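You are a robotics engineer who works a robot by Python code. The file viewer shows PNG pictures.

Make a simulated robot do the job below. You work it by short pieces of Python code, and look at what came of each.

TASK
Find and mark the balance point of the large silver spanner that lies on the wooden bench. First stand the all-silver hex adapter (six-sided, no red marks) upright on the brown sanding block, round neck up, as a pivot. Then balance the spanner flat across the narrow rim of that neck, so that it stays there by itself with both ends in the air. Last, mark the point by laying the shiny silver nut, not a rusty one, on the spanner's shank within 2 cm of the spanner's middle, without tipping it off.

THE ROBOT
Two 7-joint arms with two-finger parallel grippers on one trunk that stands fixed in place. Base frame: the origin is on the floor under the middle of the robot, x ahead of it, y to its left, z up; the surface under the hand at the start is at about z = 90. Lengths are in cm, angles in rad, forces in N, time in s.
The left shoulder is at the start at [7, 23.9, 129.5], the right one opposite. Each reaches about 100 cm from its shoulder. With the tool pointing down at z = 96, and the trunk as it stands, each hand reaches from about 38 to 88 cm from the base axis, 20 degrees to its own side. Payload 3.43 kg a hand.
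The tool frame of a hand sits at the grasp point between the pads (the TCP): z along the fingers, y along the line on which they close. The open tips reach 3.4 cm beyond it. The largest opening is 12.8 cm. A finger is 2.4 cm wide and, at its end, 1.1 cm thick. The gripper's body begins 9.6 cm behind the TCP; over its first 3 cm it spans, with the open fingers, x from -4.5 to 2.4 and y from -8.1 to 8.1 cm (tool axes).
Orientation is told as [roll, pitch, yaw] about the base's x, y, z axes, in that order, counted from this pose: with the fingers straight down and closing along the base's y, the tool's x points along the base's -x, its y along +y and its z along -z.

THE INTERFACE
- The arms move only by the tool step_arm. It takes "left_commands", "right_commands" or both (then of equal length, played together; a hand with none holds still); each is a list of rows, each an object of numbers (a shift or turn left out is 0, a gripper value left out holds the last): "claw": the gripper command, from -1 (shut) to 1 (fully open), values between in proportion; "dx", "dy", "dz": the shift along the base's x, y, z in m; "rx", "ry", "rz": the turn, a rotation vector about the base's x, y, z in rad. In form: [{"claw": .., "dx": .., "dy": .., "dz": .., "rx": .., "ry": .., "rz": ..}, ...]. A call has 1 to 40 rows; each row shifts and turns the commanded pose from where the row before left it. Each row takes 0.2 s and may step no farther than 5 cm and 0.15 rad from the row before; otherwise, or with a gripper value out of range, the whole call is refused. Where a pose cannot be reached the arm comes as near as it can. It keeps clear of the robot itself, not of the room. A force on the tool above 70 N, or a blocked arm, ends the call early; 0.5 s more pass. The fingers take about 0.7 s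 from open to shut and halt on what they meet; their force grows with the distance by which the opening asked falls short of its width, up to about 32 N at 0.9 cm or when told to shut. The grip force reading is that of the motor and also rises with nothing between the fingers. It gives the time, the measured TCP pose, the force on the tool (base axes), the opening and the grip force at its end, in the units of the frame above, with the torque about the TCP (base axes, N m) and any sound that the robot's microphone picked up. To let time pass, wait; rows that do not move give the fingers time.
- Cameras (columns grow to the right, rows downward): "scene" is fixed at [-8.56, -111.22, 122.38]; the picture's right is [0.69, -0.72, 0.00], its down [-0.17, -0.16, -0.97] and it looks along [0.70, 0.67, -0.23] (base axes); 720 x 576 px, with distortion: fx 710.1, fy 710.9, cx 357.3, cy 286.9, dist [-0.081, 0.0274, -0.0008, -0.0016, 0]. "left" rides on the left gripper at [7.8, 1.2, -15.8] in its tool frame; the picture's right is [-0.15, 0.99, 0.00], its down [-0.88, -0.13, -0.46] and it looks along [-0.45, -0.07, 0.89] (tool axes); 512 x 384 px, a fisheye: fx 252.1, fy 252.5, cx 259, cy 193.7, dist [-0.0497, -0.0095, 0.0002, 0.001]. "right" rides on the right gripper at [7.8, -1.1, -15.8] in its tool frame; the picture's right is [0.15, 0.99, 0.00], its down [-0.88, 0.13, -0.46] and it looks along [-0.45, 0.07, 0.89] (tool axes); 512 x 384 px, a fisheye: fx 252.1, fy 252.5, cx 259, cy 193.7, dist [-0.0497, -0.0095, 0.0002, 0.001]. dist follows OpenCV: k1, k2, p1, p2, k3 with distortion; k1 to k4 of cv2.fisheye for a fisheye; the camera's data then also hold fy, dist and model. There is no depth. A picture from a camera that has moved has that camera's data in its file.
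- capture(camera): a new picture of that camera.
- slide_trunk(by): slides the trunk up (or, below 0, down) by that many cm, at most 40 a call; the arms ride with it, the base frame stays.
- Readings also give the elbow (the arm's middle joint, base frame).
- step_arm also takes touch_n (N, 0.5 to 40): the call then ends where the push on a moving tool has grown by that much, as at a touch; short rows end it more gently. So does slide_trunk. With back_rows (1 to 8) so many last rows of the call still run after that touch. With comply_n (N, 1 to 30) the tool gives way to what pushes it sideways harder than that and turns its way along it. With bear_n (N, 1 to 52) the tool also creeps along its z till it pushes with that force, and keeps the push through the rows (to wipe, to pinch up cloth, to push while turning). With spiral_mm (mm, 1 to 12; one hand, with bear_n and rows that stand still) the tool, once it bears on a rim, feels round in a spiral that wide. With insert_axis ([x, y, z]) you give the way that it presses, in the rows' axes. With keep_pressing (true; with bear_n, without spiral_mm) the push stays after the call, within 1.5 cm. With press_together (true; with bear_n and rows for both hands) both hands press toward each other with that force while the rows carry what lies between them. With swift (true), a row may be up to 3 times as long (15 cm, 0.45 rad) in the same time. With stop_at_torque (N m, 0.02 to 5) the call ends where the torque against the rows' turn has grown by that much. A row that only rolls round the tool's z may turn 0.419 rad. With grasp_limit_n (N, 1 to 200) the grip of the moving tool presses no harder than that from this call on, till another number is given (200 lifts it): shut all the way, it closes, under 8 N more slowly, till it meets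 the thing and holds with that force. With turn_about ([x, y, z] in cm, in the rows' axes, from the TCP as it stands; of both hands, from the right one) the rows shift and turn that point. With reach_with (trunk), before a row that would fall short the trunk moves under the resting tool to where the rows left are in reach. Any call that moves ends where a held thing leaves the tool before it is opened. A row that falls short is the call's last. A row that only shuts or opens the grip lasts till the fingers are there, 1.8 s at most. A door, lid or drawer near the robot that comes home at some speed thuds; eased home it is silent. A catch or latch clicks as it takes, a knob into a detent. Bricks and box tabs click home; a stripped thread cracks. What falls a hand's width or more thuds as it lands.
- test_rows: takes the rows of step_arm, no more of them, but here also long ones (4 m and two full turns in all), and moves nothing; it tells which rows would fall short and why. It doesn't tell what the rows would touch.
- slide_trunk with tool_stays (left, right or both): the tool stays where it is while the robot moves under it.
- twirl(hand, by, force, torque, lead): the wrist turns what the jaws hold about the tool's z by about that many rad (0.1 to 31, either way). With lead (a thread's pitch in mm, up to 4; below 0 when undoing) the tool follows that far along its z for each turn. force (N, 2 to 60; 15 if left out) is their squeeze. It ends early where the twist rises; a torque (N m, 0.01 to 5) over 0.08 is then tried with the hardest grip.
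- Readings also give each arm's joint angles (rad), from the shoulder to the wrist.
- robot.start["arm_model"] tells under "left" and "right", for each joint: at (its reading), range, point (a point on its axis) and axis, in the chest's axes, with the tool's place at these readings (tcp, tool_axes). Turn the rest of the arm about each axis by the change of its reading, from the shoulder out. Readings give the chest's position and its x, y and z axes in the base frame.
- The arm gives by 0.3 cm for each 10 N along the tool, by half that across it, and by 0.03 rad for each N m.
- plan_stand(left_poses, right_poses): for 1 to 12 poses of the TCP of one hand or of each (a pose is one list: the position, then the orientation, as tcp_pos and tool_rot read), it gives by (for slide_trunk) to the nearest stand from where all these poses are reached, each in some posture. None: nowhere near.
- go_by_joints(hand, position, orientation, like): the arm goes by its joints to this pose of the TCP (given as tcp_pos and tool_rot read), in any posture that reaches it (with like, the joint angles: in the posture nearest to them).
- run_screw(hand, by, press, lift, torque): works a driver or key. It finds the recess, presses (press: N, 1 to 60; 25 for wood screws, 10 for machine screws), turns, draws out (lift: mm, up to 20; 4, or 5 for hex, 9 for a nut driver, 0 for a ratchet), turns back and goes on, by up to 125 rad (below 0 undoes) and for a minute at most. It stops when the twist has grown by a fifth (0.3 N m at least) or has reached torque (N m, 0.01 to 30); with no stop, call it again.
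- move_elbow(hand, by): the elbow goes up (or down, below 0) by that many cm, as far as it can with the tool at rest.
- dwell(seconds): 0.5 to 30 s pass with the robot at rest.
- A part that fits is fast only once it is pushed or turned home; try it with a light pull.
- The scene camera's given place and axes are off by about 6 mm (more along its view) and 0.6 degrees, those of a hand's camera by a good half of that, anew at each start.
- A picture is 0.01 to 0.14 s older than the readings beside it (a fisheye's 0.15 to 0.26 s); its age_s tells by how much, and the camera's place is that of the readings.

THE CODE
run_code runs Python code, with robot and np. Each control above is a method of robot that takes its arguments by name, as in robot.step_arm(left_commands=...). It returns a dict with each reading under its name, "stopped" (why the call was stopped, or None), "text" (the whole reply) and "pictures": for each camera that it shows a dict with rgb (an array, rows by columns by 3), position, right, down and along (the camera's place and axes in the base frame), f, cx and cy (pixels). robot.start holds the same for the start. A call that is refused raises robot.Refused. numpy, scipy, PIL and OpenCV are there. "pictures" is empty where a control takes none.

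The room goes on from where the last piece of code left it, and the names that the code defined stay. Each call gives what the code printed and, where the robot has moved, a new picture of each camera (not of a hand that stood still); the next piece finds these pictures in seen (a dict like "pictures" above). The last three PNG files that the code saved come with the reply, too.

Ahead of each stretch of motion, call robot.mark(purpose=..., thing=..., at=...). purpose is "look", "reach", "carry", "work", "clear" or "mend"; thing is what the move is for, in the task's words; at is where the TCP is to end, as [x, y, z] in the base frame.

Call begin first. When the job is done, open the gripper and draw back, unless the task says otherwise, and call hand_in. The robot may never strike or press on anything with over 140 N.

Request:
begin()

```text
The code runs in /workdir/runs/start0.
time_s: 0.0
left_tcp_pos: [52.21, -2.08, 118.3]
left_tool_rot: [0.002, 0.002, -0.001]
left_wrist_force: [-0.5, -0.5, -0.4]
left_torque: [-0.01, -0.01, -0.01]
left_gripper_width: 12.81
left_grasp_force: 0.1
left_joint angles: [1.791, 0.257, -1.504, 1.799, -1.337, 1.639, -1.583]
left_elbow: [47.91, 31.83, 138.82]
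right_tcp_pos: [33.69, -50.05, 115.97]
right_tool_rot: [0.001, 0.003, -0.001]
right_wrist_force: [-0.2, -0.3, -0.5]
right_torque: [-0.02, 0.03, -0.02]
right_gripper_width: 12.79
right_grasp_force: 0.1
right_joint angles: [0.592, 1.859, -0.449, 2.295, 1.855, -1.531, 0.574]
right_elbow: [3.34, -65.49, 140.03]
trunk travel left (down, up): [-77.5, 16.5]
chest position: [0.45, -0.33, 129.41]
chest axes: [[1.0, -0.0002, -0.003], [0.0002, 1.0, 0.0019], [0.003, -0.0019, 1.0]]
at 0 s; pictures: scene, right, left
```

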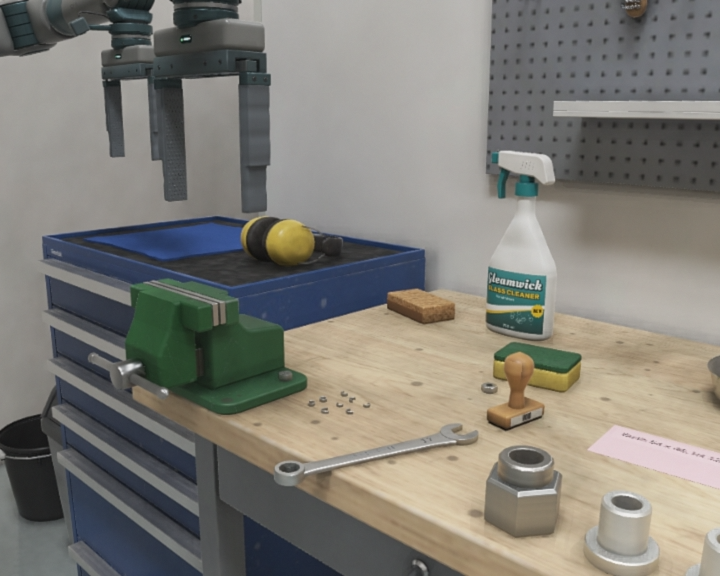

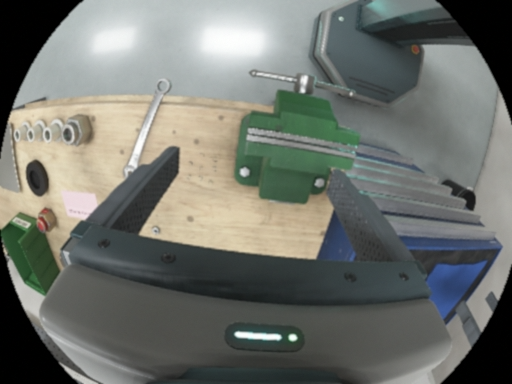

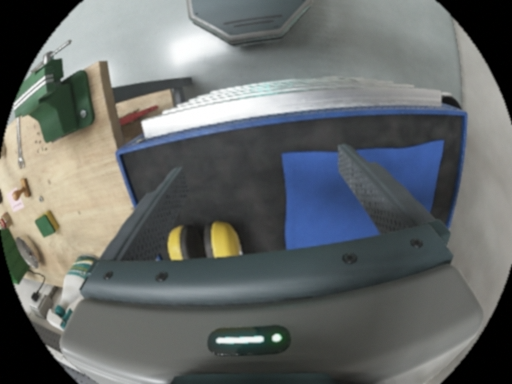

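```python
import numpy as np, cv2, os
from PIL import Image
st=robot.start
print(st.keys())
for k,p in st['pictures'].items():
    print(k,{a:(b if a!='rgb' else b.shape) for a,b in p.items()})
print(st['arm_model'])
def save(img,name,scale=2,box=None):
    im=Image.fromarray(img)
    if box: im=im.crop(box)
    im=im.resize((int(im.width*scale),int(im.height*scale)),Image.LANCZOS)
    im.save(name)
P=st['pictures']
save(P['scene']['rgb'],'s.png',2)
save(P['right']['rgb'],'r.png',3)
save(P['left']['rgb'],'l.png',3)
print(os.getcwd())
```

```text
dict_keys(['stopped', 'text', 'time_s', 'left_tcp_pos', 'left_tool_rot', 'left_wrist_force', 'left_torque', 'left_gripper_width', 'left_grasp_force', 'left_joint angles', 'left_elbow', 'right_tcp_pos', 'right_tool_rot', 'right_wrist_force', 'right_torque', 'right_gripper_width', 'right_grasp_force', 'right_joint angles', 'right_elbow', 'trunk travel left (down, up)', 'chest position', 'chest axes', 'pictures', 'arm_model'])
scene {'position': array([  -8.56, -111.22,  122.38]), 'right': array([ 0.693, -0.721,  0.   ]), 'down': array([-0.1665, -0.16  , -0.973 ]), 'along': array([ 0.7015,  0.6742, -0.2309]), 'f': 710.1, 'cx': 357.3, 'cy': 286.9, 'fy': 710.9, 'dist': array([-0.081 ,  0.0274, -0.0008, -0.0016,  0.    ]), 'model': 'radial', 'age_s': 0.095, 'rgb': (576, 720, 3)}
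right {'position': array([ 25.99, -51.22, 131.7 ]), 'right': array([-1.472e-01,  9.891e-01,  5.000e-04]), 'down': array([0.8803, 0.1308, 0.456 ]), 'along': array([ 0.451 ,  0.0675, -0.89  ]), 'f': 252.1, 'cx': 259.0, 'cy': 193.7, 'fy': 252.5, 'dist': array([-0.0497, -0.0095,  0.0002,  0.001 ]), 'model': 'fisheye', 'age_s': 0.201, 'rgb': (384, 512, 3)}
left {'position': array([ 44.45,  -0.96, 134.2 ]), 'right': array([0.1468, 0.9891, 0.0017]), 'down': array([ 0.8809, -0.1315,  0.4546]), 'along': array([ 0.4499, -0.0652, -0.8907]), 'f': 252.1, 'cx': 259.0, 'cy': 193.7, 'fy': 252.5, 'dist': array([-0.0497, -0.0095,  0.0002,  0.001 ]), 'model': 'fisheye', 'age_s': 0.208, 'rgb': (384, 512, 3)}
{'left': {'at': [1.79018, 0.25639, -1.50395, 1.79961, -1.33779, 1.63939, -1.58354], 'range': [[-1.15192, 2.96706], [-0.40143, 2.56563], [-2.56563, 2.56563], [0.03491, 2.51327], [-2.86234, 2.86234], [-2.00713, 2.00713], [-3.00197, 3.00197]], 'point': [[6.61, 16.58, 0.02], [6.61, 24.19, 0.01], [18.74, 27.46, 2.74], [47.79, 31.92, 9.53], [51.09, 21.27, 11.06], [51.37, -1.56, 12.7], [51.39, -1.57, 7.2]], 'axis': [[0.0, -1.0, 0.0019], [-0.2205, 0.0019, 0.9754], [-0.9435, -0.254, -0.2128], [0.2365, -0.0665, -0.9693], [-0.012, 0.9974, -0.0714], [0.9999, 0.0124, 0.0049], [-0.0049, 0.0028, 1.0]], 'slides': [False, False, False, False, False, False, False], 'tcp': [51.48, -1.62, -10.9], 'tool_axes': [[-1.0, 0.0004, -0.0049], [0.0004, 1.0, -0.0028], [0.0049, -0.0028, -1.0]]}, 'right': {'at': [0.59132, 1.8593, -0.44803, 2.29424, 1.85441, -1.53153, 0.57386], 'range': [[-1.15192, 2.96706], [-0.40143, 2.56563], [-2.56563, 2.56563], [0.03491, 2.51327], [-2.86234, 2.86234], [-2.00713, 2.00713], [-3.00197, 3.00197]], 'point': [[6.61, -16.08, 0.09], [6.61, -23.7, 0.1], [4.57, -36.01, 3.15], [2.99, -65.15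, 10.8], [13.76, -61.92, 11.33], [32.97, -49.51, 10.49], [33.0, -49.52, 4.99]], 'axis': [[0.0, -1.0, 0.0019], [-0.8286, -0.0011, -0.5599], [-0.1593, -0.9582, 0.2375], [-0.1249, 0.2582, 0.958], [0.8394, 0.5422, -0.0367], [0.5428, -0.8399, 0.005], [0.0049, -0.0028, -1.0]], 'slides': [False, False, False, False, False, False, False], 'tcp': [33.08, -49.57, -13.11], 'tool_axes': [[-1.0, 0.0001, -0.0049], [0.0001, 1.0, -0.0028], [0.0049, -0.0028, -1.0]]}}
/workdir/runs/start0
at 0 s; pictures: s.png, r.png, l.png
```

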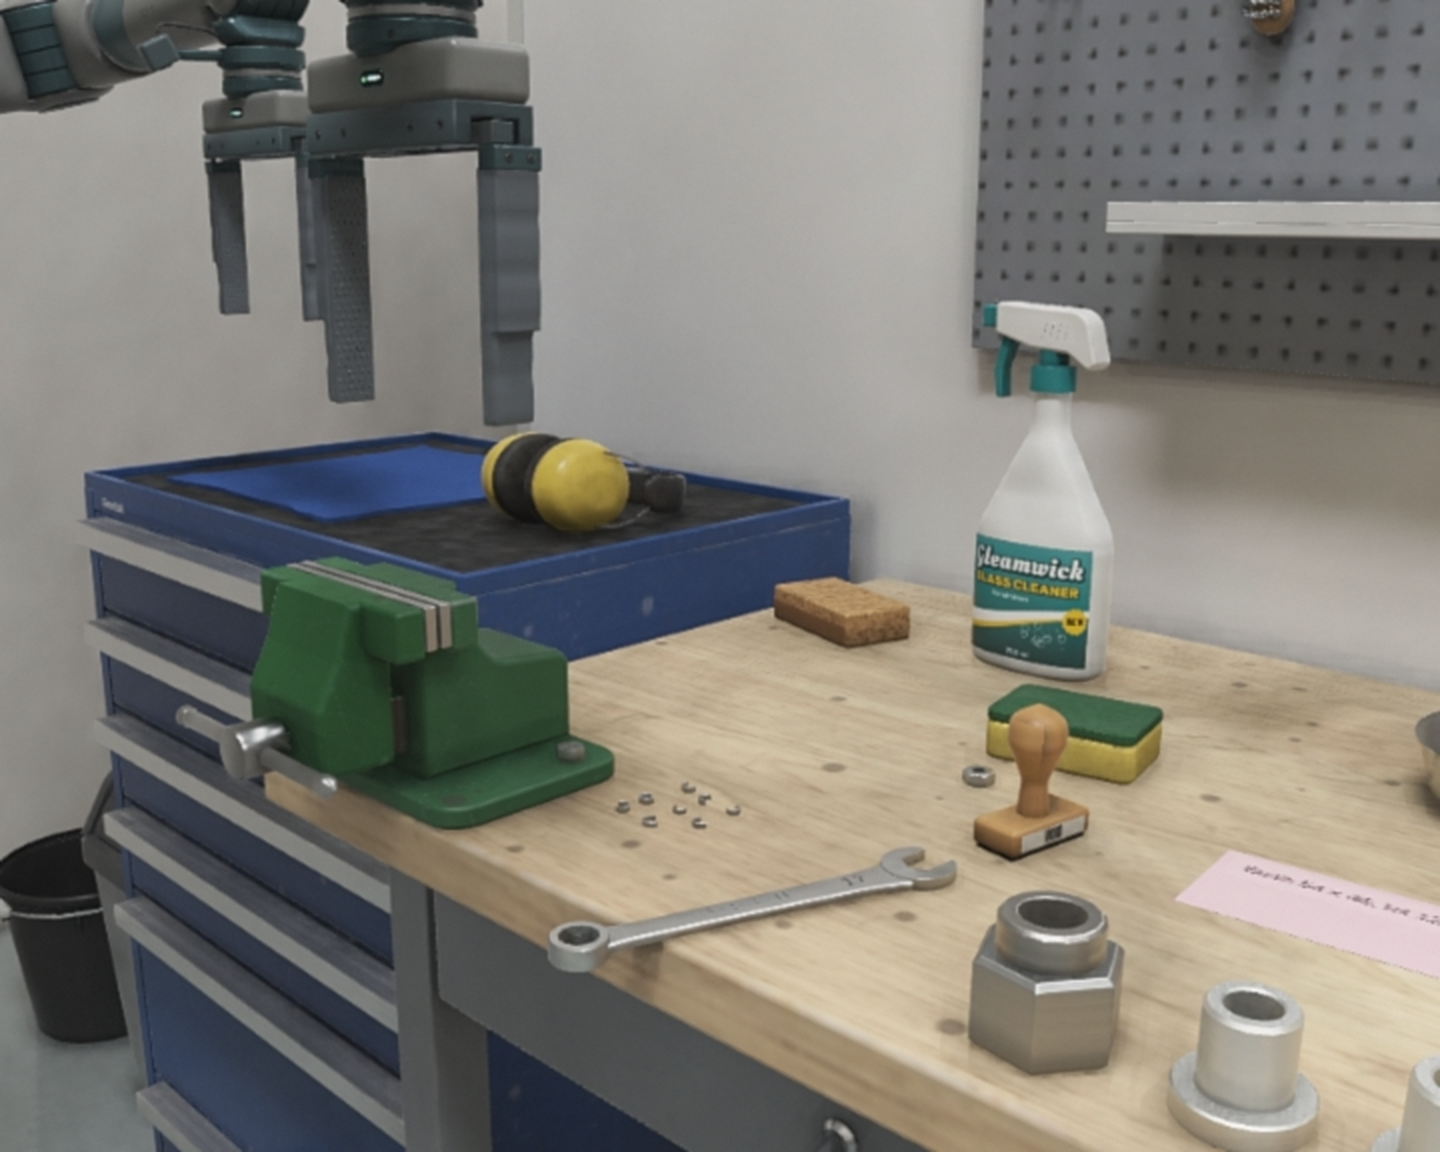

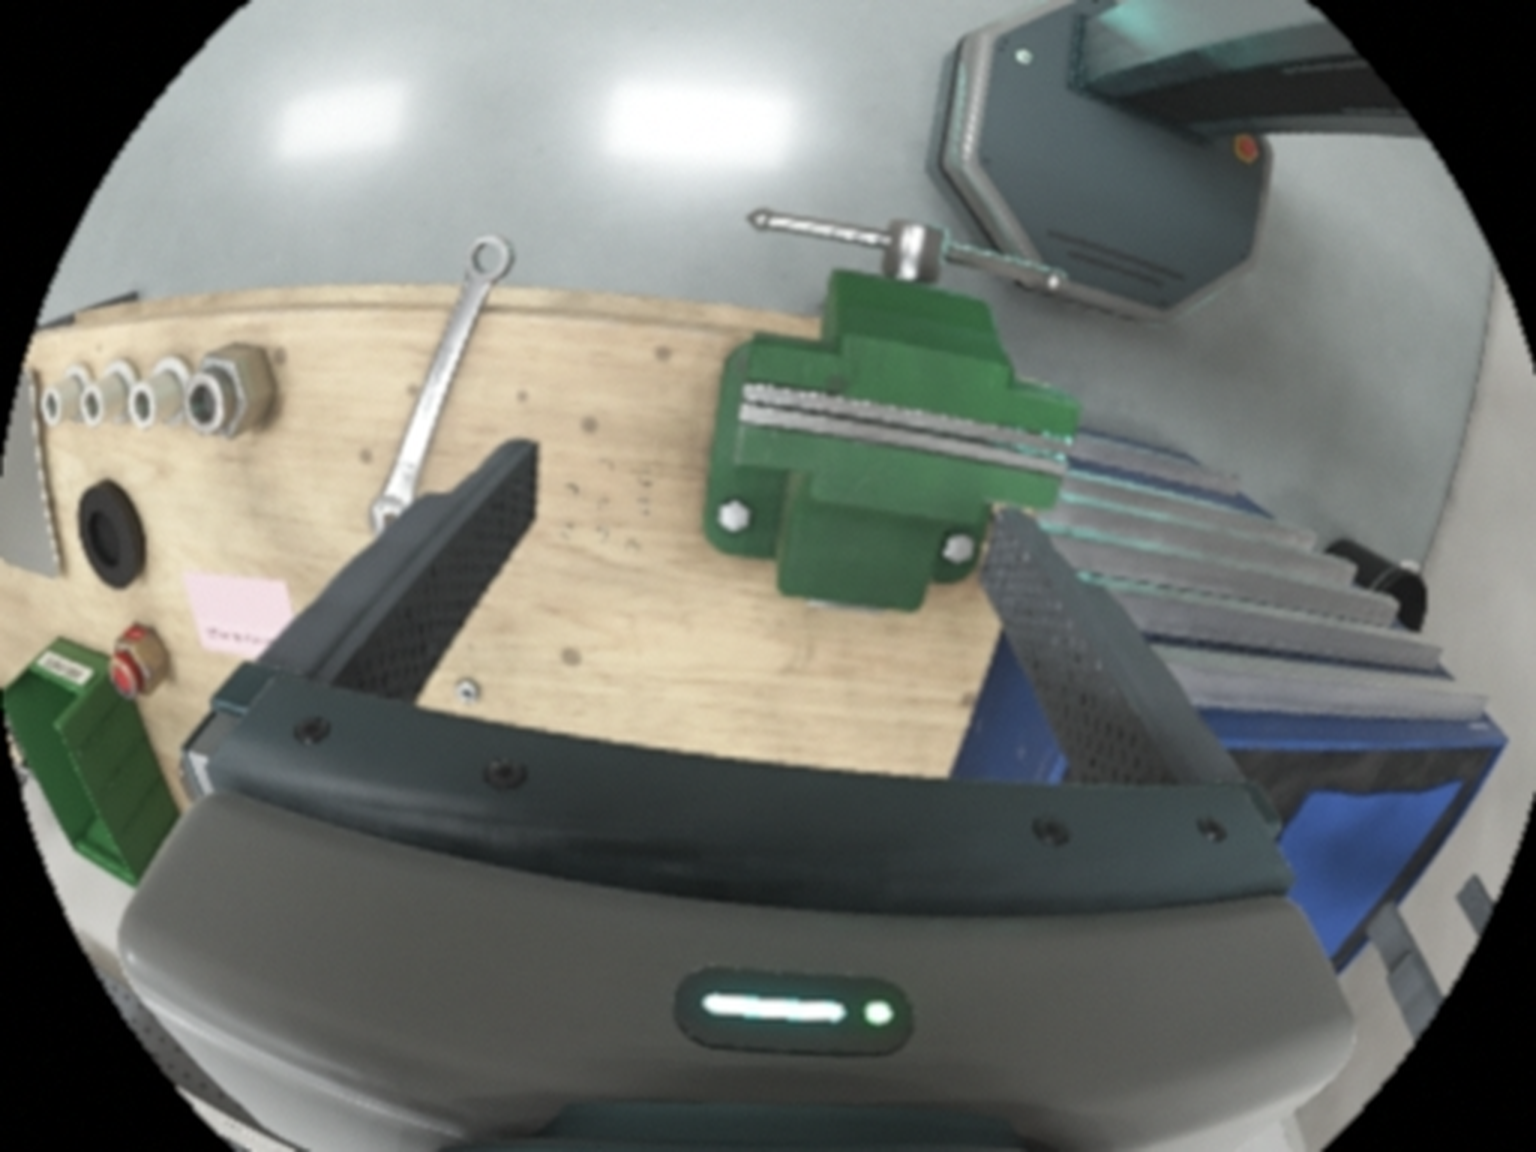

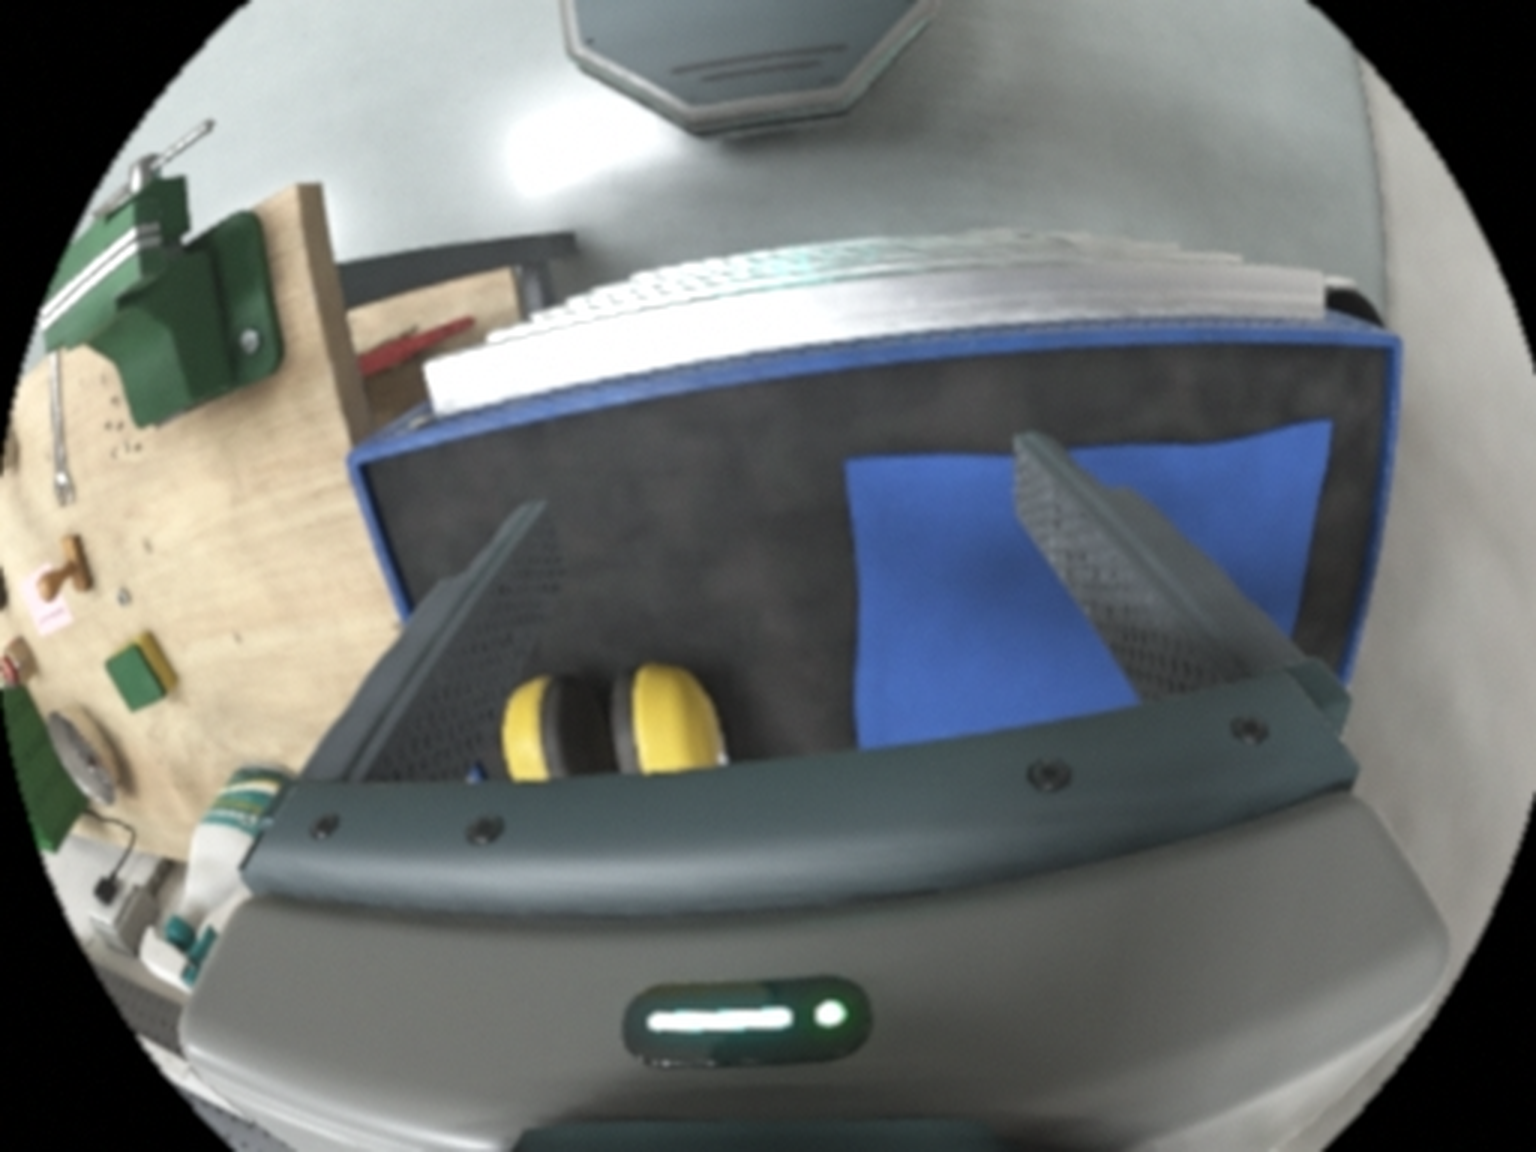

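```python
def KD(p):
    K=np.array([[p['f'],0,p['cx']],[0,p['fy'],p['cy']],[0,0,1.]])
    return K,np.array(p['dist'],float)
def Rm(p):
    R=np.array([p['right'],p['down'],p['along']],float).T
    u,s,vt=np.linalg.svd(R); return u@vt
def ray(p,uv):
    K,D=KD(p); a=np.array([[uv]],float)
    if p['model']=='fisheye':
        xd=np.array([(uv[0]-p['cx'])/p['f'],(uv[1]-p['cy'])/p['fy']]); td=np.linalg.norm(xd); t=td
        for i in range(30):
            t-= (t*(1+D[0]*t**2+D[1]*t**4+D[2]*t**6+D[3]*t**8)-td)/(1+3*D[0]*t**2+5*D[1]*t**4+7*D[2]*t**6+9*D[3]*t**8)
        d=np.r_[np.sin(t)*xd/max(td,1e-9),np.cos(t)]
    else:
        x=cv2.undistortPoints(a,K,D)[0,0]; d=np.r_[x,1]
    d=Rm(p)@d
    return np.array(p['position'],float),d/np.linalg.norm(d)
def onz(p,uv,z):
    o,d=ray(p,uv); return o+d*(z-o[2])/d[2]
def proj(p,X):
    X=np.atleast_2d(np.array(X,float)); K,D=KD(p)
    c=(X-p['position'])@Rm(p)
    if p['model']=='fisheye':
        r=np.hypot(c[:,0],c[:,1]); t=np.arctan2(r,c[:,2]); td=t*(1+D[0]*t**2+D[1]*t**4+D[2]*t**6+D[3]*t**8)
        return np.c_[p['cx']+p['f']*td*c[:,0]/r,p['cy']+p['fy']*td*c[:,1]/r]
    return cv2.projectPoints(c,np.zeros(3),np.zeros(3),K,D)[0][:,0]
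def tri(obs):
    A=np.zeros((3,3));b=np.zeros(3);rs=[]
    for p,uv in obs:
        o,d=ray(p,uv);M=np.eye(3)-np.outer(d,d);A+=M;b+=M@o;rs.append((o,M))
    X=np.linalg.solve(A,b)
    return X,[round(float(np.linalg.norm(M@(X-o))),2) for o,M in rs]
np.set_printoptions(precision=2,suppress=True)
S0,R0,L0=P['scene'],P['right'],P['left']
f2=lambda u,v:((u+.5)/2-.5,(v+.5)/2-.5)
f3=lambda u,v:((u+.5)/3-.5,(v+.5)/3-.5)
print('nut',tri([(S0,f2(978,772)),(R0,f3(467,690)),(L0,f3(124,596))]))
print('ring',tri([(S0,f2(578,936)),(R0,f3(490,257))]))
print('adapter top',tri([(S0,f2(1052,912)),(R0,f3(203,402))]))
print('knot',tri([(S0,f2(833,768)),(R0,f3(571,657))]))
print('knot2',tri([(S0,f2(630,844)),(R0,f3(589,425))]))
print('knot3',tri([(S0,f2(514,849)),(R0,f3(662,353))]))
print('knot4',tri([(S0,f2(905,916)),(R0,f3(366,456))]))
print('knot5',tri([(S0,f2(950,1027)),(R0,f3(281,356))]))
print('bolt',tri([(S0,f2(570,748)),(R0,f3(733,516))]))
for nm,uv in dict(b1=(775,588),b2=(834,578),b3=(909,606),b4=(848,618)).items(): print(nm,onz(S0,f2(*uv),92.5))
for nm,uv in dict(b1=(775,615),b3=(909,636),b4=(848,647),jaw=(935,865),stamp=(1030,835),sponge=(1075,765),bottle=(1042,665)).items(): print(nm,onz(S0,f2(*uv),90))
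save(S0['rgb'],'a.png',6,(370,270,480,340))
save(S0['rgb'],'b.png',4,(260,360,600,560))
```

```text
nut (array([ 58.67, -68.07,  90.98]), [0.78, 0.7, 0.9])
ring (array([ 28.89, -66.62,  91.94]), [0.06, 0.06])
adapter top (array([ 36.98, -85.51,  96.54]), [0.29, 0.29])
knot (array([ 53.97, -60.81,  91.38]), [0.12, 0.12])
knot2 (array([ 38.16, -60.12,  91.43]), [0.0, 0.0])
knot3 (array([ 33.54, -56.34,  91.48]), [0.08, 0.08])
knot4 (array([ 41.65, -75.25,  91.2 ]), [0.15, 0.15])
knot5 (array([ 35.22, -82.34,  91.06]), [0.12, 0.12])
bolt (array([ 41.64, -51.33,  93.6 ]), [0.03, 0.03])
b1 [ 82.11 -31.35  92.5 ]
b2 [ 88.61 -32.71  92.5 ]
b3 [ 85.17 -43.58  92.5 ]
b4 [ 78.64 -42.29  92.5 ]
b1 [ 82.28 -31.23  90.  ]
b3 [ 84.95 -43.84  90.  ]
b4 [ 78.86 -42.19  90.  ]
jaw [ 49.67 -71.5   90.  ]
stamp [ 56.53 -73.11  90.  ]
sponge [ 67.91 -69.38  90.  ]
bottle [ 85.4  -56.36  90.  ]
at 0 s; pictures: a.png, b.png
```

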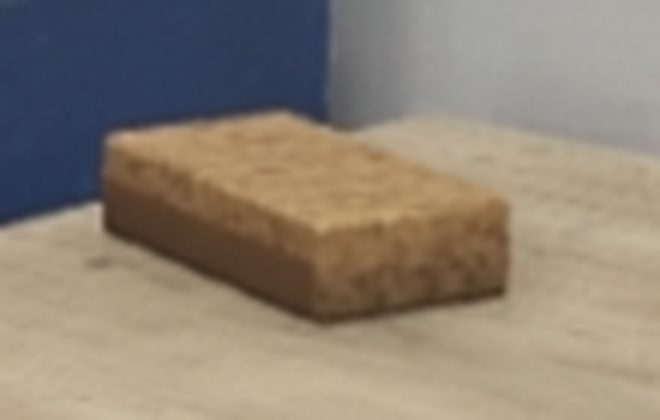

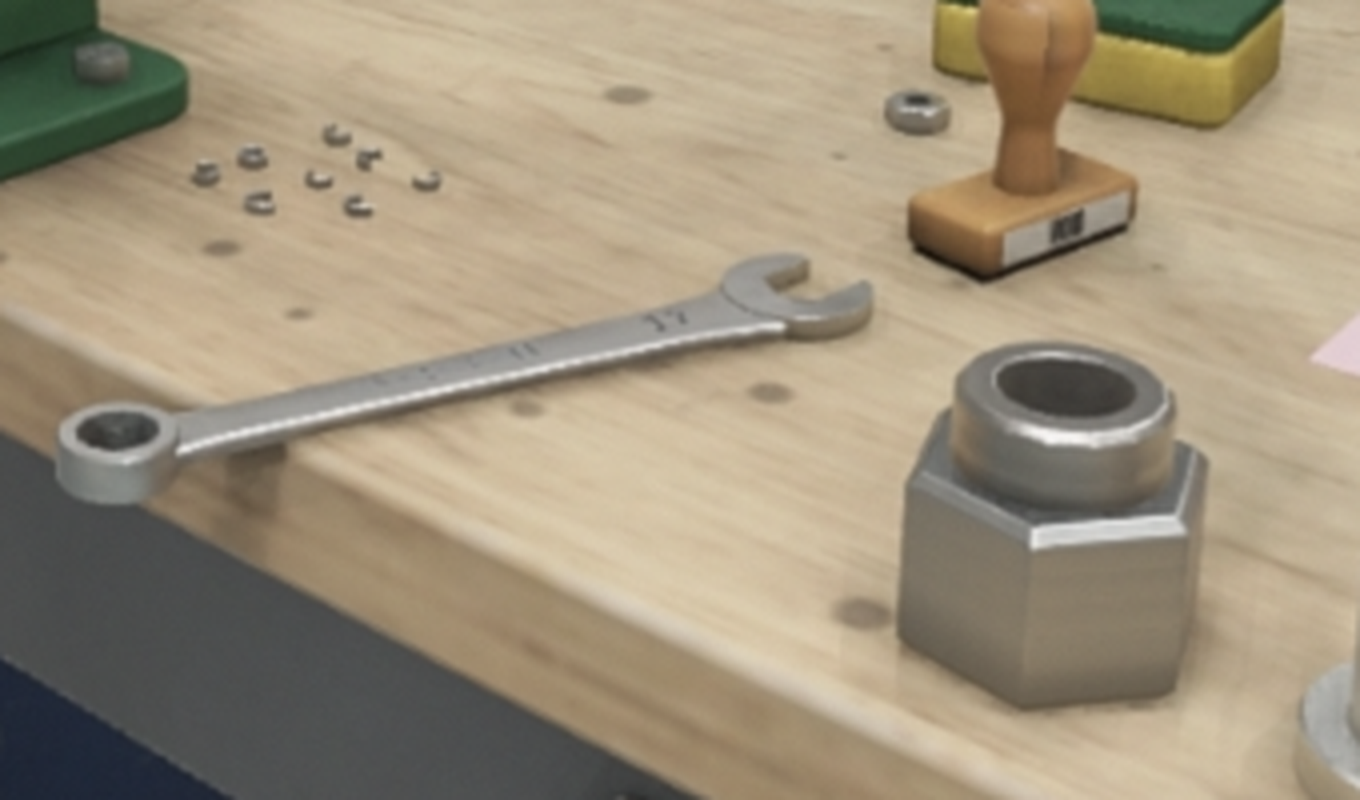

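```python
fb=lambda u,v:(260+(u+.5)/4-.5,360+(v+.5)/4-.5)
zb=91.1
bot=[onz(S0,fb(*uv),zb) for uv in [(898,638),(1025,708),(1175,692)]]
print(bot)
for i in range(2):
    d=bot[i+1]-bot[i]; print(np.linalg.norm(d),np.degrees(np.arctan2(d[1],d[0])))
c=bot[0]+bot[2]-bot[1]; print('centre',c)
for z in (94.5,95,95.3):
    top=[onz(S0,fb(*uv),z) for uv in [(905,490),(1030,548),(1183,535),(1208,465)]]
    print(z,top)
for z in (96,96.5): print([onz(S0,fb(*uv),z) for uv in [(955,392),(1174,398),(1066,386),(994,384),(1137,389)]])
print('bush',onz(S0,f2(1243,1105),91.5),onz(S0,f2(1252,1005),95.5))
for nm,uv in dict(b1=(775,615),b3=(909,636),b4=(848,647),jaw=(935,872),stamp=(1030,835),sponge=(1075,765),bottle=(1042,665)).items(): print(nm,onz(S0,f2(*uv),zb))
save(R0['rgb'],'a.png',8,(0,90,130,170))
for yaw in (-1.57,-1.2,-0.6):
    print(robot.plan_stand(right_poses=[[37,-85.5,96,0,0,yaw],[37,-85.5,110,0,0,yaw]]))
print(robot.plan_stand(right_poses=[[80.5,-39.5,99,0,0,-0.3],[80.5,-39.5,112,0,0,-0.3],[80.5,-39.5,99,0,0,-1.2],[80.5,-39.5,112,0,0,-1.2],[39,-70,94,0,0,-0.35]]))
```

```text
[array([ 35.12, -83.45,  91.1 ]), array([ 34.7 , -86.68,  91.1 ]), array([ 37.16, -88.56,  91.1 ])]
3.259754932864964 -97.39727003318787
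3.0984177435403386 -37.319180334391
centre [ 37.58 -85.32  91.1 ]
94.5 [array([ 34.98, -83.5 ,  94.5 ]), array([ 34.73, -86.52,  94.5 ]), array([ 37.15, -88.45,  94.5 ]), array([ 39.99, -87.44,  94.5 ])]
95 [array([ 34.2, -84. ,  95. ]), array([ 33.95, -86.97,  95.  ]), array([ 36.33, -88.85,  95.  ]), array([ 39.12, -87.87,  95.  ])]
95.3 [array([ 33.73, -84.3 ,  95.3 ]), array([ 33.48, -87.23,  95.3 ]), array([ 35.83, -89.1 ,  95.3 ]), array([ 38.6 , -88.13,  95.3 ])]
[array([ 36.67, -83.48,  96.  ]), array([ 39.43, -86.86,  96.  ]), array([ 38.42, -84.99,  96.  ]), array([ 37.5 , -83.86,  96.  ]), array([ 39.27, -86.11,  96.  ])]
[array([ 35.81, -84.  ,  96.5 ]), array([ 38.52, -87.32,  96.5 ]), array([ 37.53, -85.48,  96.5 ]), array([ 36.63, -84.38,  96.5 ]), array([ 38.37, -86.59,  96.5 ])]
bush [ 37.63 -93.89  91.5 ] [ 37.82 -93.71  95.5 ]
b1 [ 79.19 -33.95  91.1 ]
b3 [ 81.77 -46.13  91.1 ]
b4 [ 75.89 -44.54  91.1 ]
jaw [ 47.01 -73.33  91.1 ]
stamp [ 54.32 -74.4   91.1 ]
sponge [ 65.31 -70.8   91.1 ]
bottle [ 82.21 -58.22  91.1 ]
{'stopped': None, 'text': 'by: 0.0', 'by': 0.0, 'pictures': {}}
{'stopped': None, 'text': 'by: 0.0', 'by': 0.0, 'pictures': {}}
{'stopped': None, 'text': 'by: 0.0', 'by': 0.0, 'pictures': {}}
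{'stopped': None, 'text': 'by: None', 'by': None, 'pictures': {}}
at 0 s; pictures: scene, a.png
```

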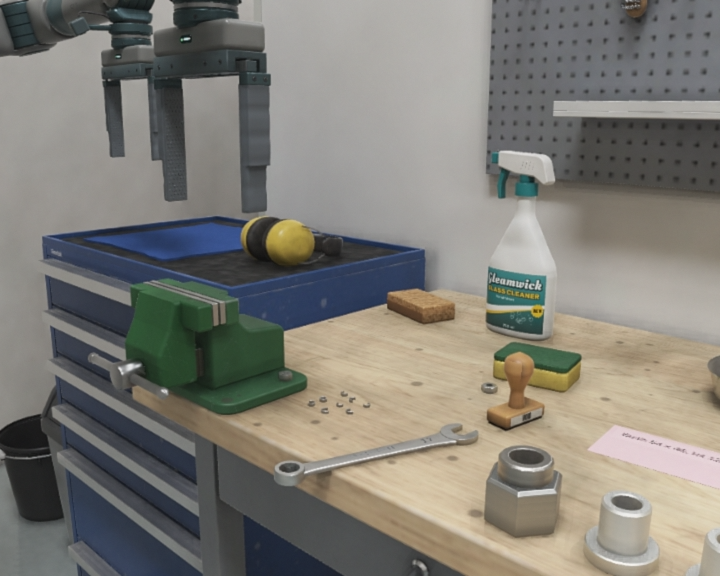

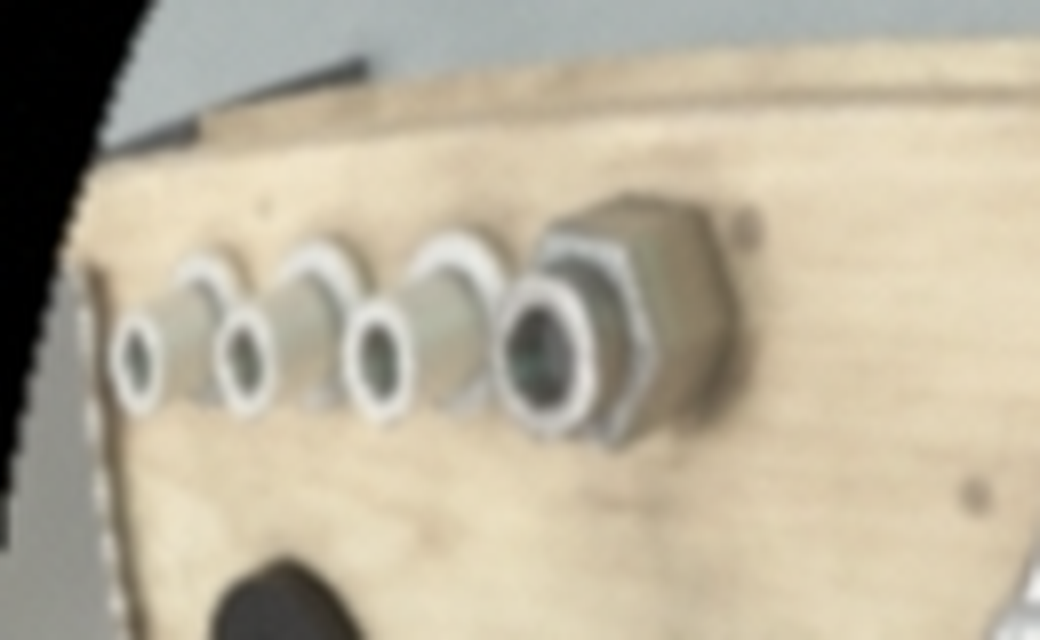

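```python
for x,y in [(80.5,-40),(77.5,-40)]:
  for z in (99,103,108,112):
    print(x,y,z,[robot.plan_stand(right_poses=[[x,y,z,0,0,yaw]])['by'] for yaw in (-1.2,-0.65,-0.3,0,0.5)])
print(robot.plan_stand(right_poses=[[39,-70,94,0,0,-0.35]])['by'])
print(robot.plan_stand(right_poses=[[37.5,-85.4,96,0,0,-0.65],[80.5,-40,99,0,0,-0.65],[80.5,-40,106,0,0,-0.65],[39,-70,94,0,0,-0.35]]))
```

```text
80.5 -40 99 [None, None, None, None, None]
80.5 -40 103 [None, None, None, None, None]
80.5 -40 108 [None, None, None, None, None]
80.5 -40 112 [None, None, None, None, None]
77.5 -40 99 [0.0, 0.0, 0.0, 0.0, 0.0]
77.5 -40 103 [0.0, 0.0, 0.0, 0.0, 0.0]
77.5 -40 108 [0.0, 0.0, 0.0, 0.0, 0.0]
77.5 -40 112 [0.0, 0.0, 0.0, 0.0, 0.0]
0.0
{'stopped': None, 'text': 'by: None', 'by': None, 'pictures': {}}
at 0 s; pictures: scene
```

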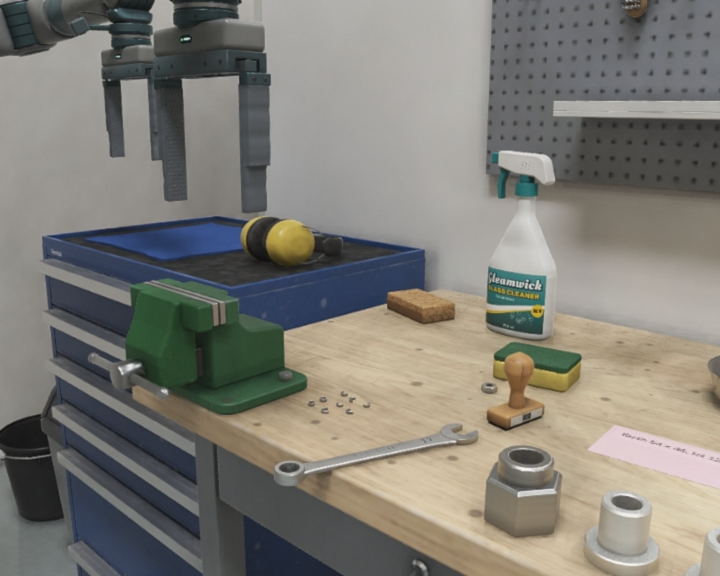

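```python
from scipy.spatial.transform import Rotation as Rot, Slerp
from scipy.interpolate import CubicSpline
R00=np.diag([-1.,1,-1])
def toolR(rpy): return Rot.from_euler('xyz',rpy).as_matrix()@R00
last=dict(st)
LOG=[]   # (tag, reading, right picture, scene picture)
def cur(): return np.array(last['right_tcp_pos'],float),np.array(last['right_tool_rot'],float)
def claw(w): return float(np.clip(2*w/12.8-1,-1,1))
def mkrows(pts,rpy,n,w0=None,w1=None,rot_span=(0,1),claw_span=(0,1),ease=True,start=None):
    p0,r0=cur() if start is None else start
    pts=np.array([p0]+[np.array(p,float) for p in pts])
    s=np.r_[0,np.cumsum(np.linalg.norm(np.diff(pts,axis=0),axis=1)+1e-6)];s/=s[-1]
    if len(pts)>2:
        from scipy.interpolate import PchipInterpolator
        f=PchipInterpolator(s,pts)
    else: f=lambda t:pts[0]+np.outer(t,pts[1]-pts[0])
    t=np.linspace(0,1,n+1)
    u=(0.5-0.5*np.cos(np.pi*t))*0.8+0.2*t if ease else t
    X=f(u)
    sl=Slerp([0,1],Rot.from_euler('xyz',[r0,r0 if rpy is None else rpy]))
    ur=np.clip((u-rot_span[0])/(rot_span[1]-rot_span[0]),0,1); Q=sl(ur)
    rows=[]
    for i in range(n):
        d=(X[i+1]-X[i])/100; rv=(Q[i+1]*Q[i].inv()).as_rotvec()
        r=dict(dx=float(d[0]),dy=float(d[1]),dz=float(d[2]),rx=float(rv[0]),ry=float(rv[1]),rz=float(rv[2]))
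        if w1 is not None:
            a=np.clip((u[i+1]-claw_span[0])/(claw_span[1]-claw_span[0]),0,1)
            r['claw']=claw(w1 if w0 is None else w0+(w1-w0)*a)
        rows.append(r)
    return rows
def show(r):
    print('stopped',r['stopped'],'t',r.get('time_s'))
    for k in ('right_tcp_pos','right_tool_rot','right_wrist_force','right_torque','right_gripper_width','right_grasp_force','right_elbow','right_joint angles','chest position'):
        print(' ',k,r.get(k))
    ex=[l for l in r['text'].split('\n') if not l.startswith(('left_','right_','time_s','trunk travel','chest'))]
    if ex: print('  |',' | '.join(ex))
def go(rows,**kw):
    global last
    r=robot.step_arm(right_commands=rows,**kw); last=r; show(r); return r
def snap(tag):
    a=robot.capture(camera='right')['pictures']['right']; b=robot.capture(camera='scene')['pictures']['scene']
    LOG.append((tag,dict(last),a,b)); return a,b
LOG.append(('start',dict(st),R0,S0))
yawA=np.radians(-37); tiltA=np.radians(20)
rpyA=[0,-tiltA,yawA]
A=np.array([37.4,-85.4,91.0])
zt=toolR(rpyA)[:,2]; print(zt)
graspA=A+np.array([0,0,2.3])-zt*2.2
pre=graspA-zt*10.5
print(graspA,pre)
rows=mkrows([[33,-68,112],pre],rpyA,14,12.8,9.0,claw_span=(0.3,1))
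print(robot.test_rows(right_commands=rows)['text'])
```

```text
[ 0.27 -0.21 -0.94]
[ 36.8  -84.95  95.37] [ 33.93 -82.79 105.23]
every row is in reach
at 0 s; pictures: scene
```

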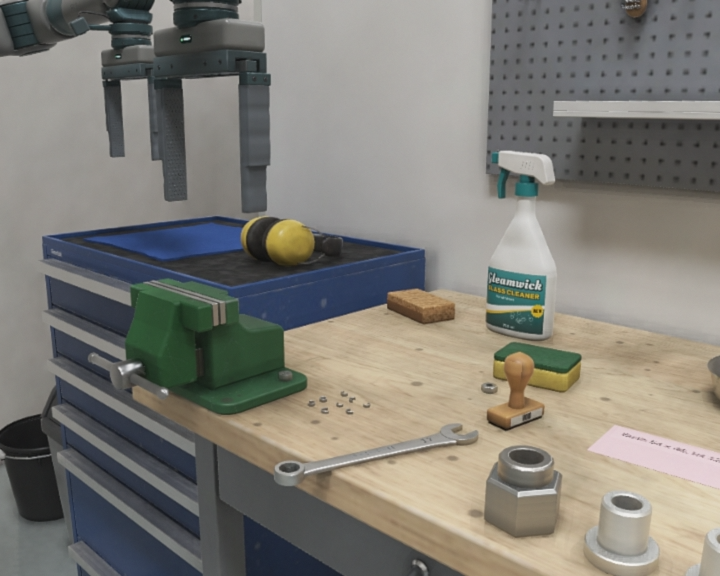

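```python
robot.mark(purpose='reach',thing='all-silver hex adapter',at=[float(v) for v in graspA])
r=go(rows)
R1,S1=snap('preA')
save(R1['rgb'],'r.png',3); save(S1['rgb'],'s.png',2)
```

```text
stopped None t 4.6
  right_tcp_pos [33.95, -82.67, 105.17]
  right_tool_rot [0.001, -0.348, -0.641]
  right_wrist_force [0.1, -0.2, 0.0]
  right_torque [-0.01, -0.03, 0.02]
  right_gripper_width 8.99
  right_grasp_force 0.0
  right_elbow [-1.51, -64.82, 140.07]
  right_joint angles [0.773, 1.963, -1.206, 1.644, 1.695, -0.843, 0.403]
  chest position [0.37, -0.31, 129.44]
  | right joints allow a turn about the tool's z of: [2.618, -3.316]
at 5 s; pictures: scene, right, r.png, s.png
```

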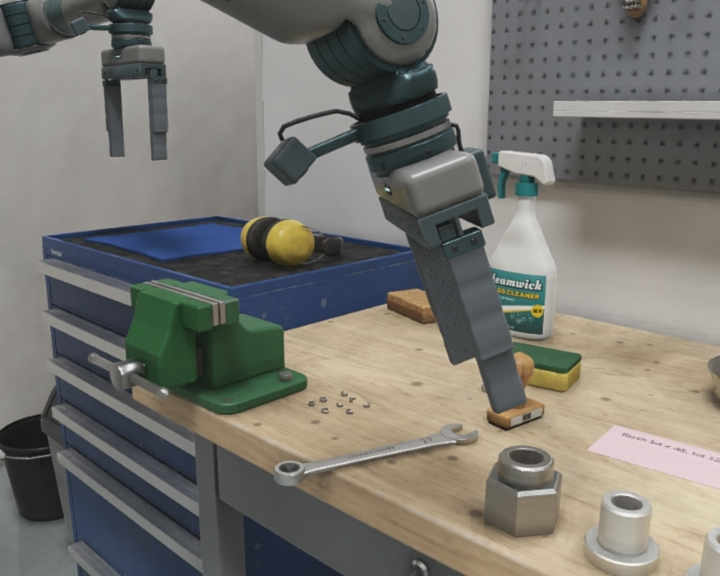

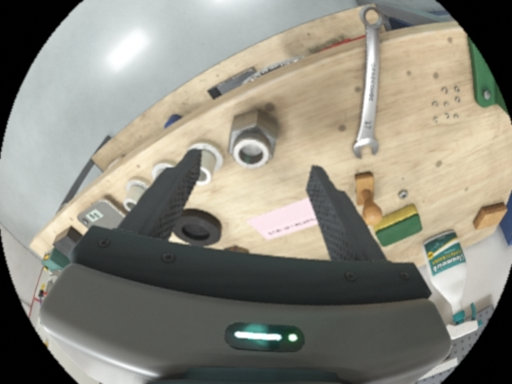

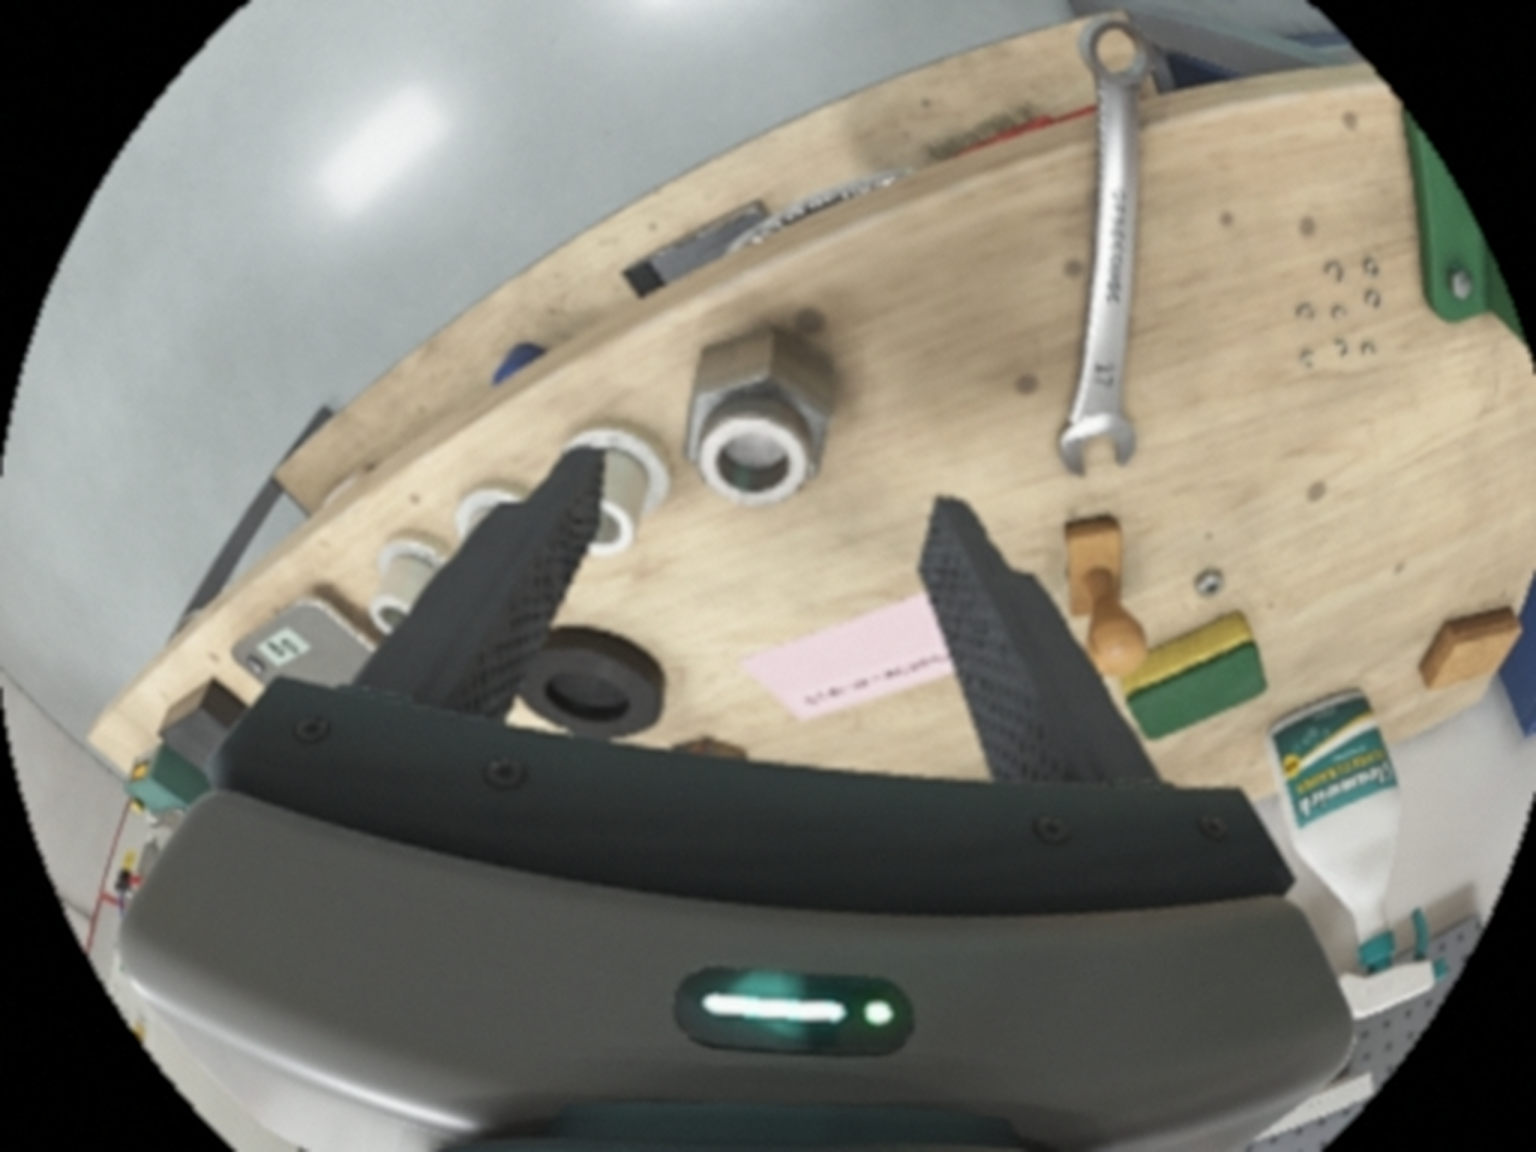

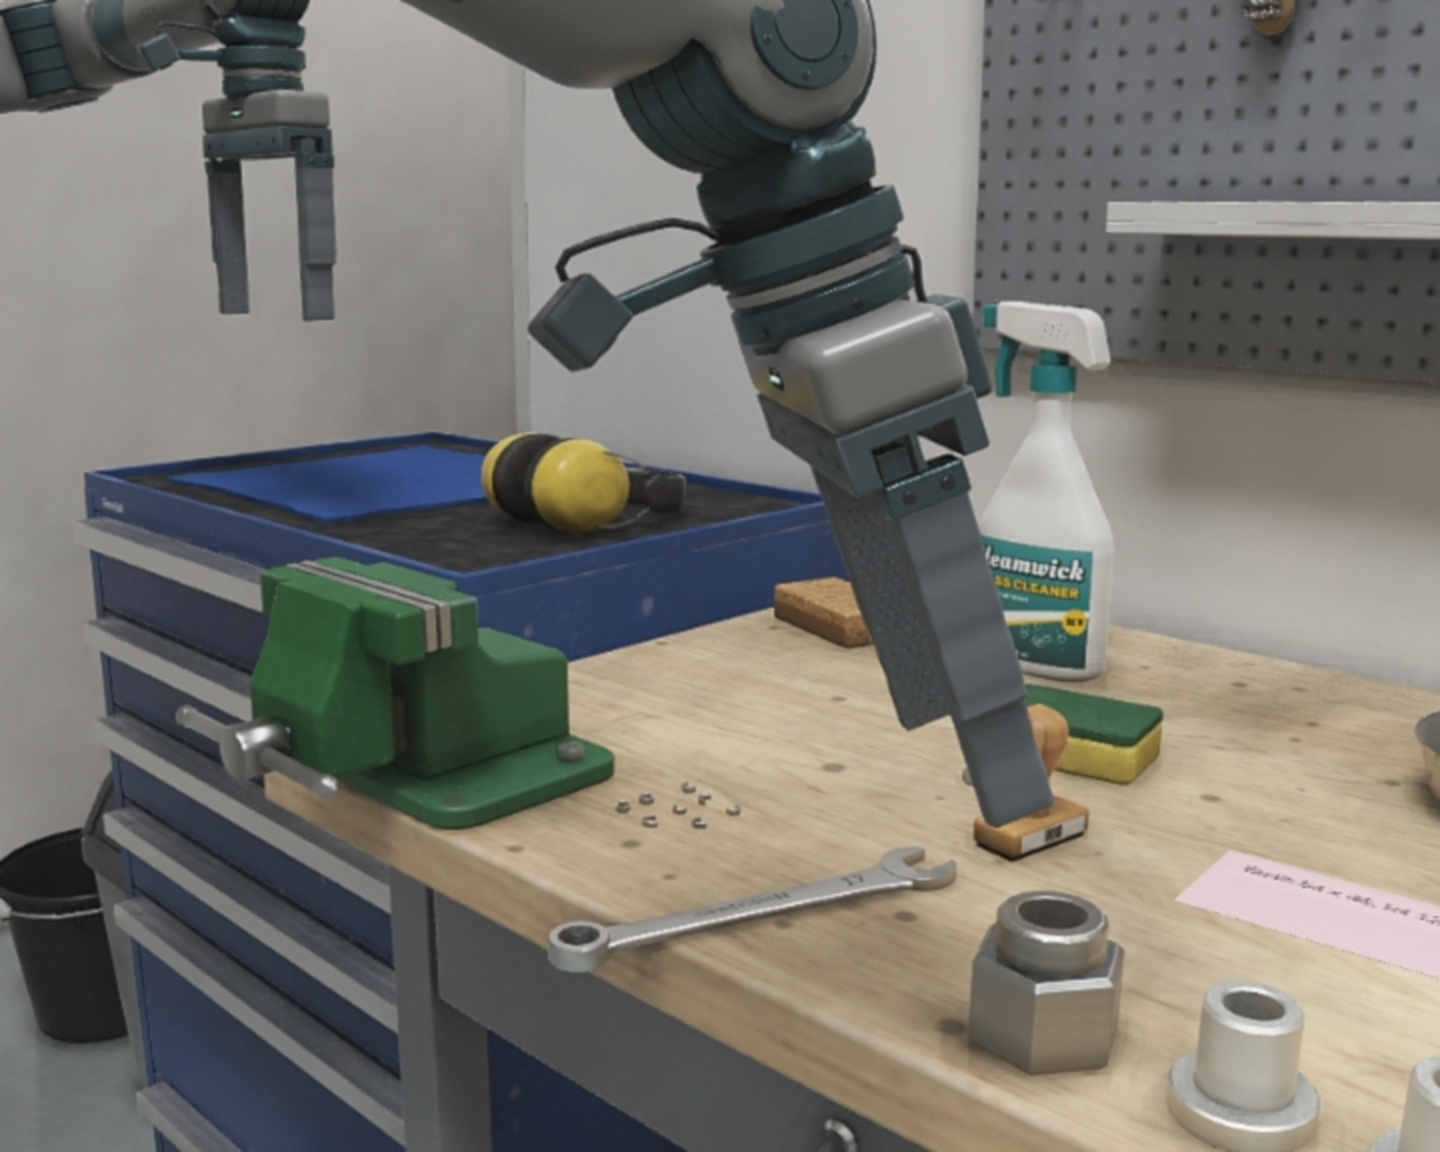

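```python
from PIL import ImageDraw
def zoom(p,box,sc,name=None,pts=None,lines=None,grid=True):
    im=Image.fromarray(p['rgb']).crop(box); im=im.resize((int(im.width*sc),int(im.height*sc)),Image.BICUBIC)
    d=ImageDraw.Draw(im)
    T=lambda uv:((uv[0]+.5-box[0])*sc,(uv[1]+.5-box[1])*sc)
    if grid:
        for u in range((box[0]//10+1)*10,box[2],10):
            x=T((u,0))[0]; d.line([(x,0),(x,8)],fill=(255,255,0)); d.text((x+2,8),str(u),fill=(255,255,0))
        for v in range((box[1]//10+1)*10,box[3],10):
            y=T((0,v))[1]; d.line([(0,y),(8,y)],fill=(255,255,0)); d.text((10,y-4),str(v),fill=(255,255,0))
    if pts is not None:
        for uv in pts:
            x,y=T(uv); d.ellipse([x-2,y-2,x+2,y+2],fill=(255,0,0))
    if lines is not None:
        for L in lines: d.line([T(uv) for uv in L],fill=(255,0,0),width=1)
    if name: im.save(name)
    return im
def tips(r,side='right'):
    p=np.array(r[side+'_tcp_pos']);R=toolR(r[side+'_tool_rot']);w=r[side+'_gripper_width']/2
    out=[]
    for s in (-1,1):
        out.append(np.array([p+R@np.array(q) for q in [(1.2,s*w,3.4),(-1.2,s*w,3.4),(-1.2,s*(w+1.1),3.4),(1.2,s*(w+1.1),3.4),(1.2,s*w,3.4)]]))
    return out
def cat(ims,name,horiz=True):
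    W=sum(i.width for i in ims) if horiz else max(i.width for i in ims); H=max(i.height for i in ims) if horiz else sum(i.height for i in ims)
    o=Image.new('RGB',(W,H));k=0
    for i in ims:
        o.paste(i,(k,0) if horiz else (0,k)); k+=i.width if horiz else i.height
    o.save(name)
r1=LOG[1][1]
zoom(R1,(170,95,345,205),8,'a.png',lines=[proj(R1,t) for t in tips(r1)])
cat([zoom(S1,(435,335,545,425),8,lines=[proj(S1,t) for t in tips(r1)])],'b.png')
cat([zoom(S0,(100,135,280,225),8,lines=[proj(S0,t) for t in tips(st)+tips(st,'left')])],'c.png')
```

```text
at 5 s; pictures: a.png, b.png, c.png
```

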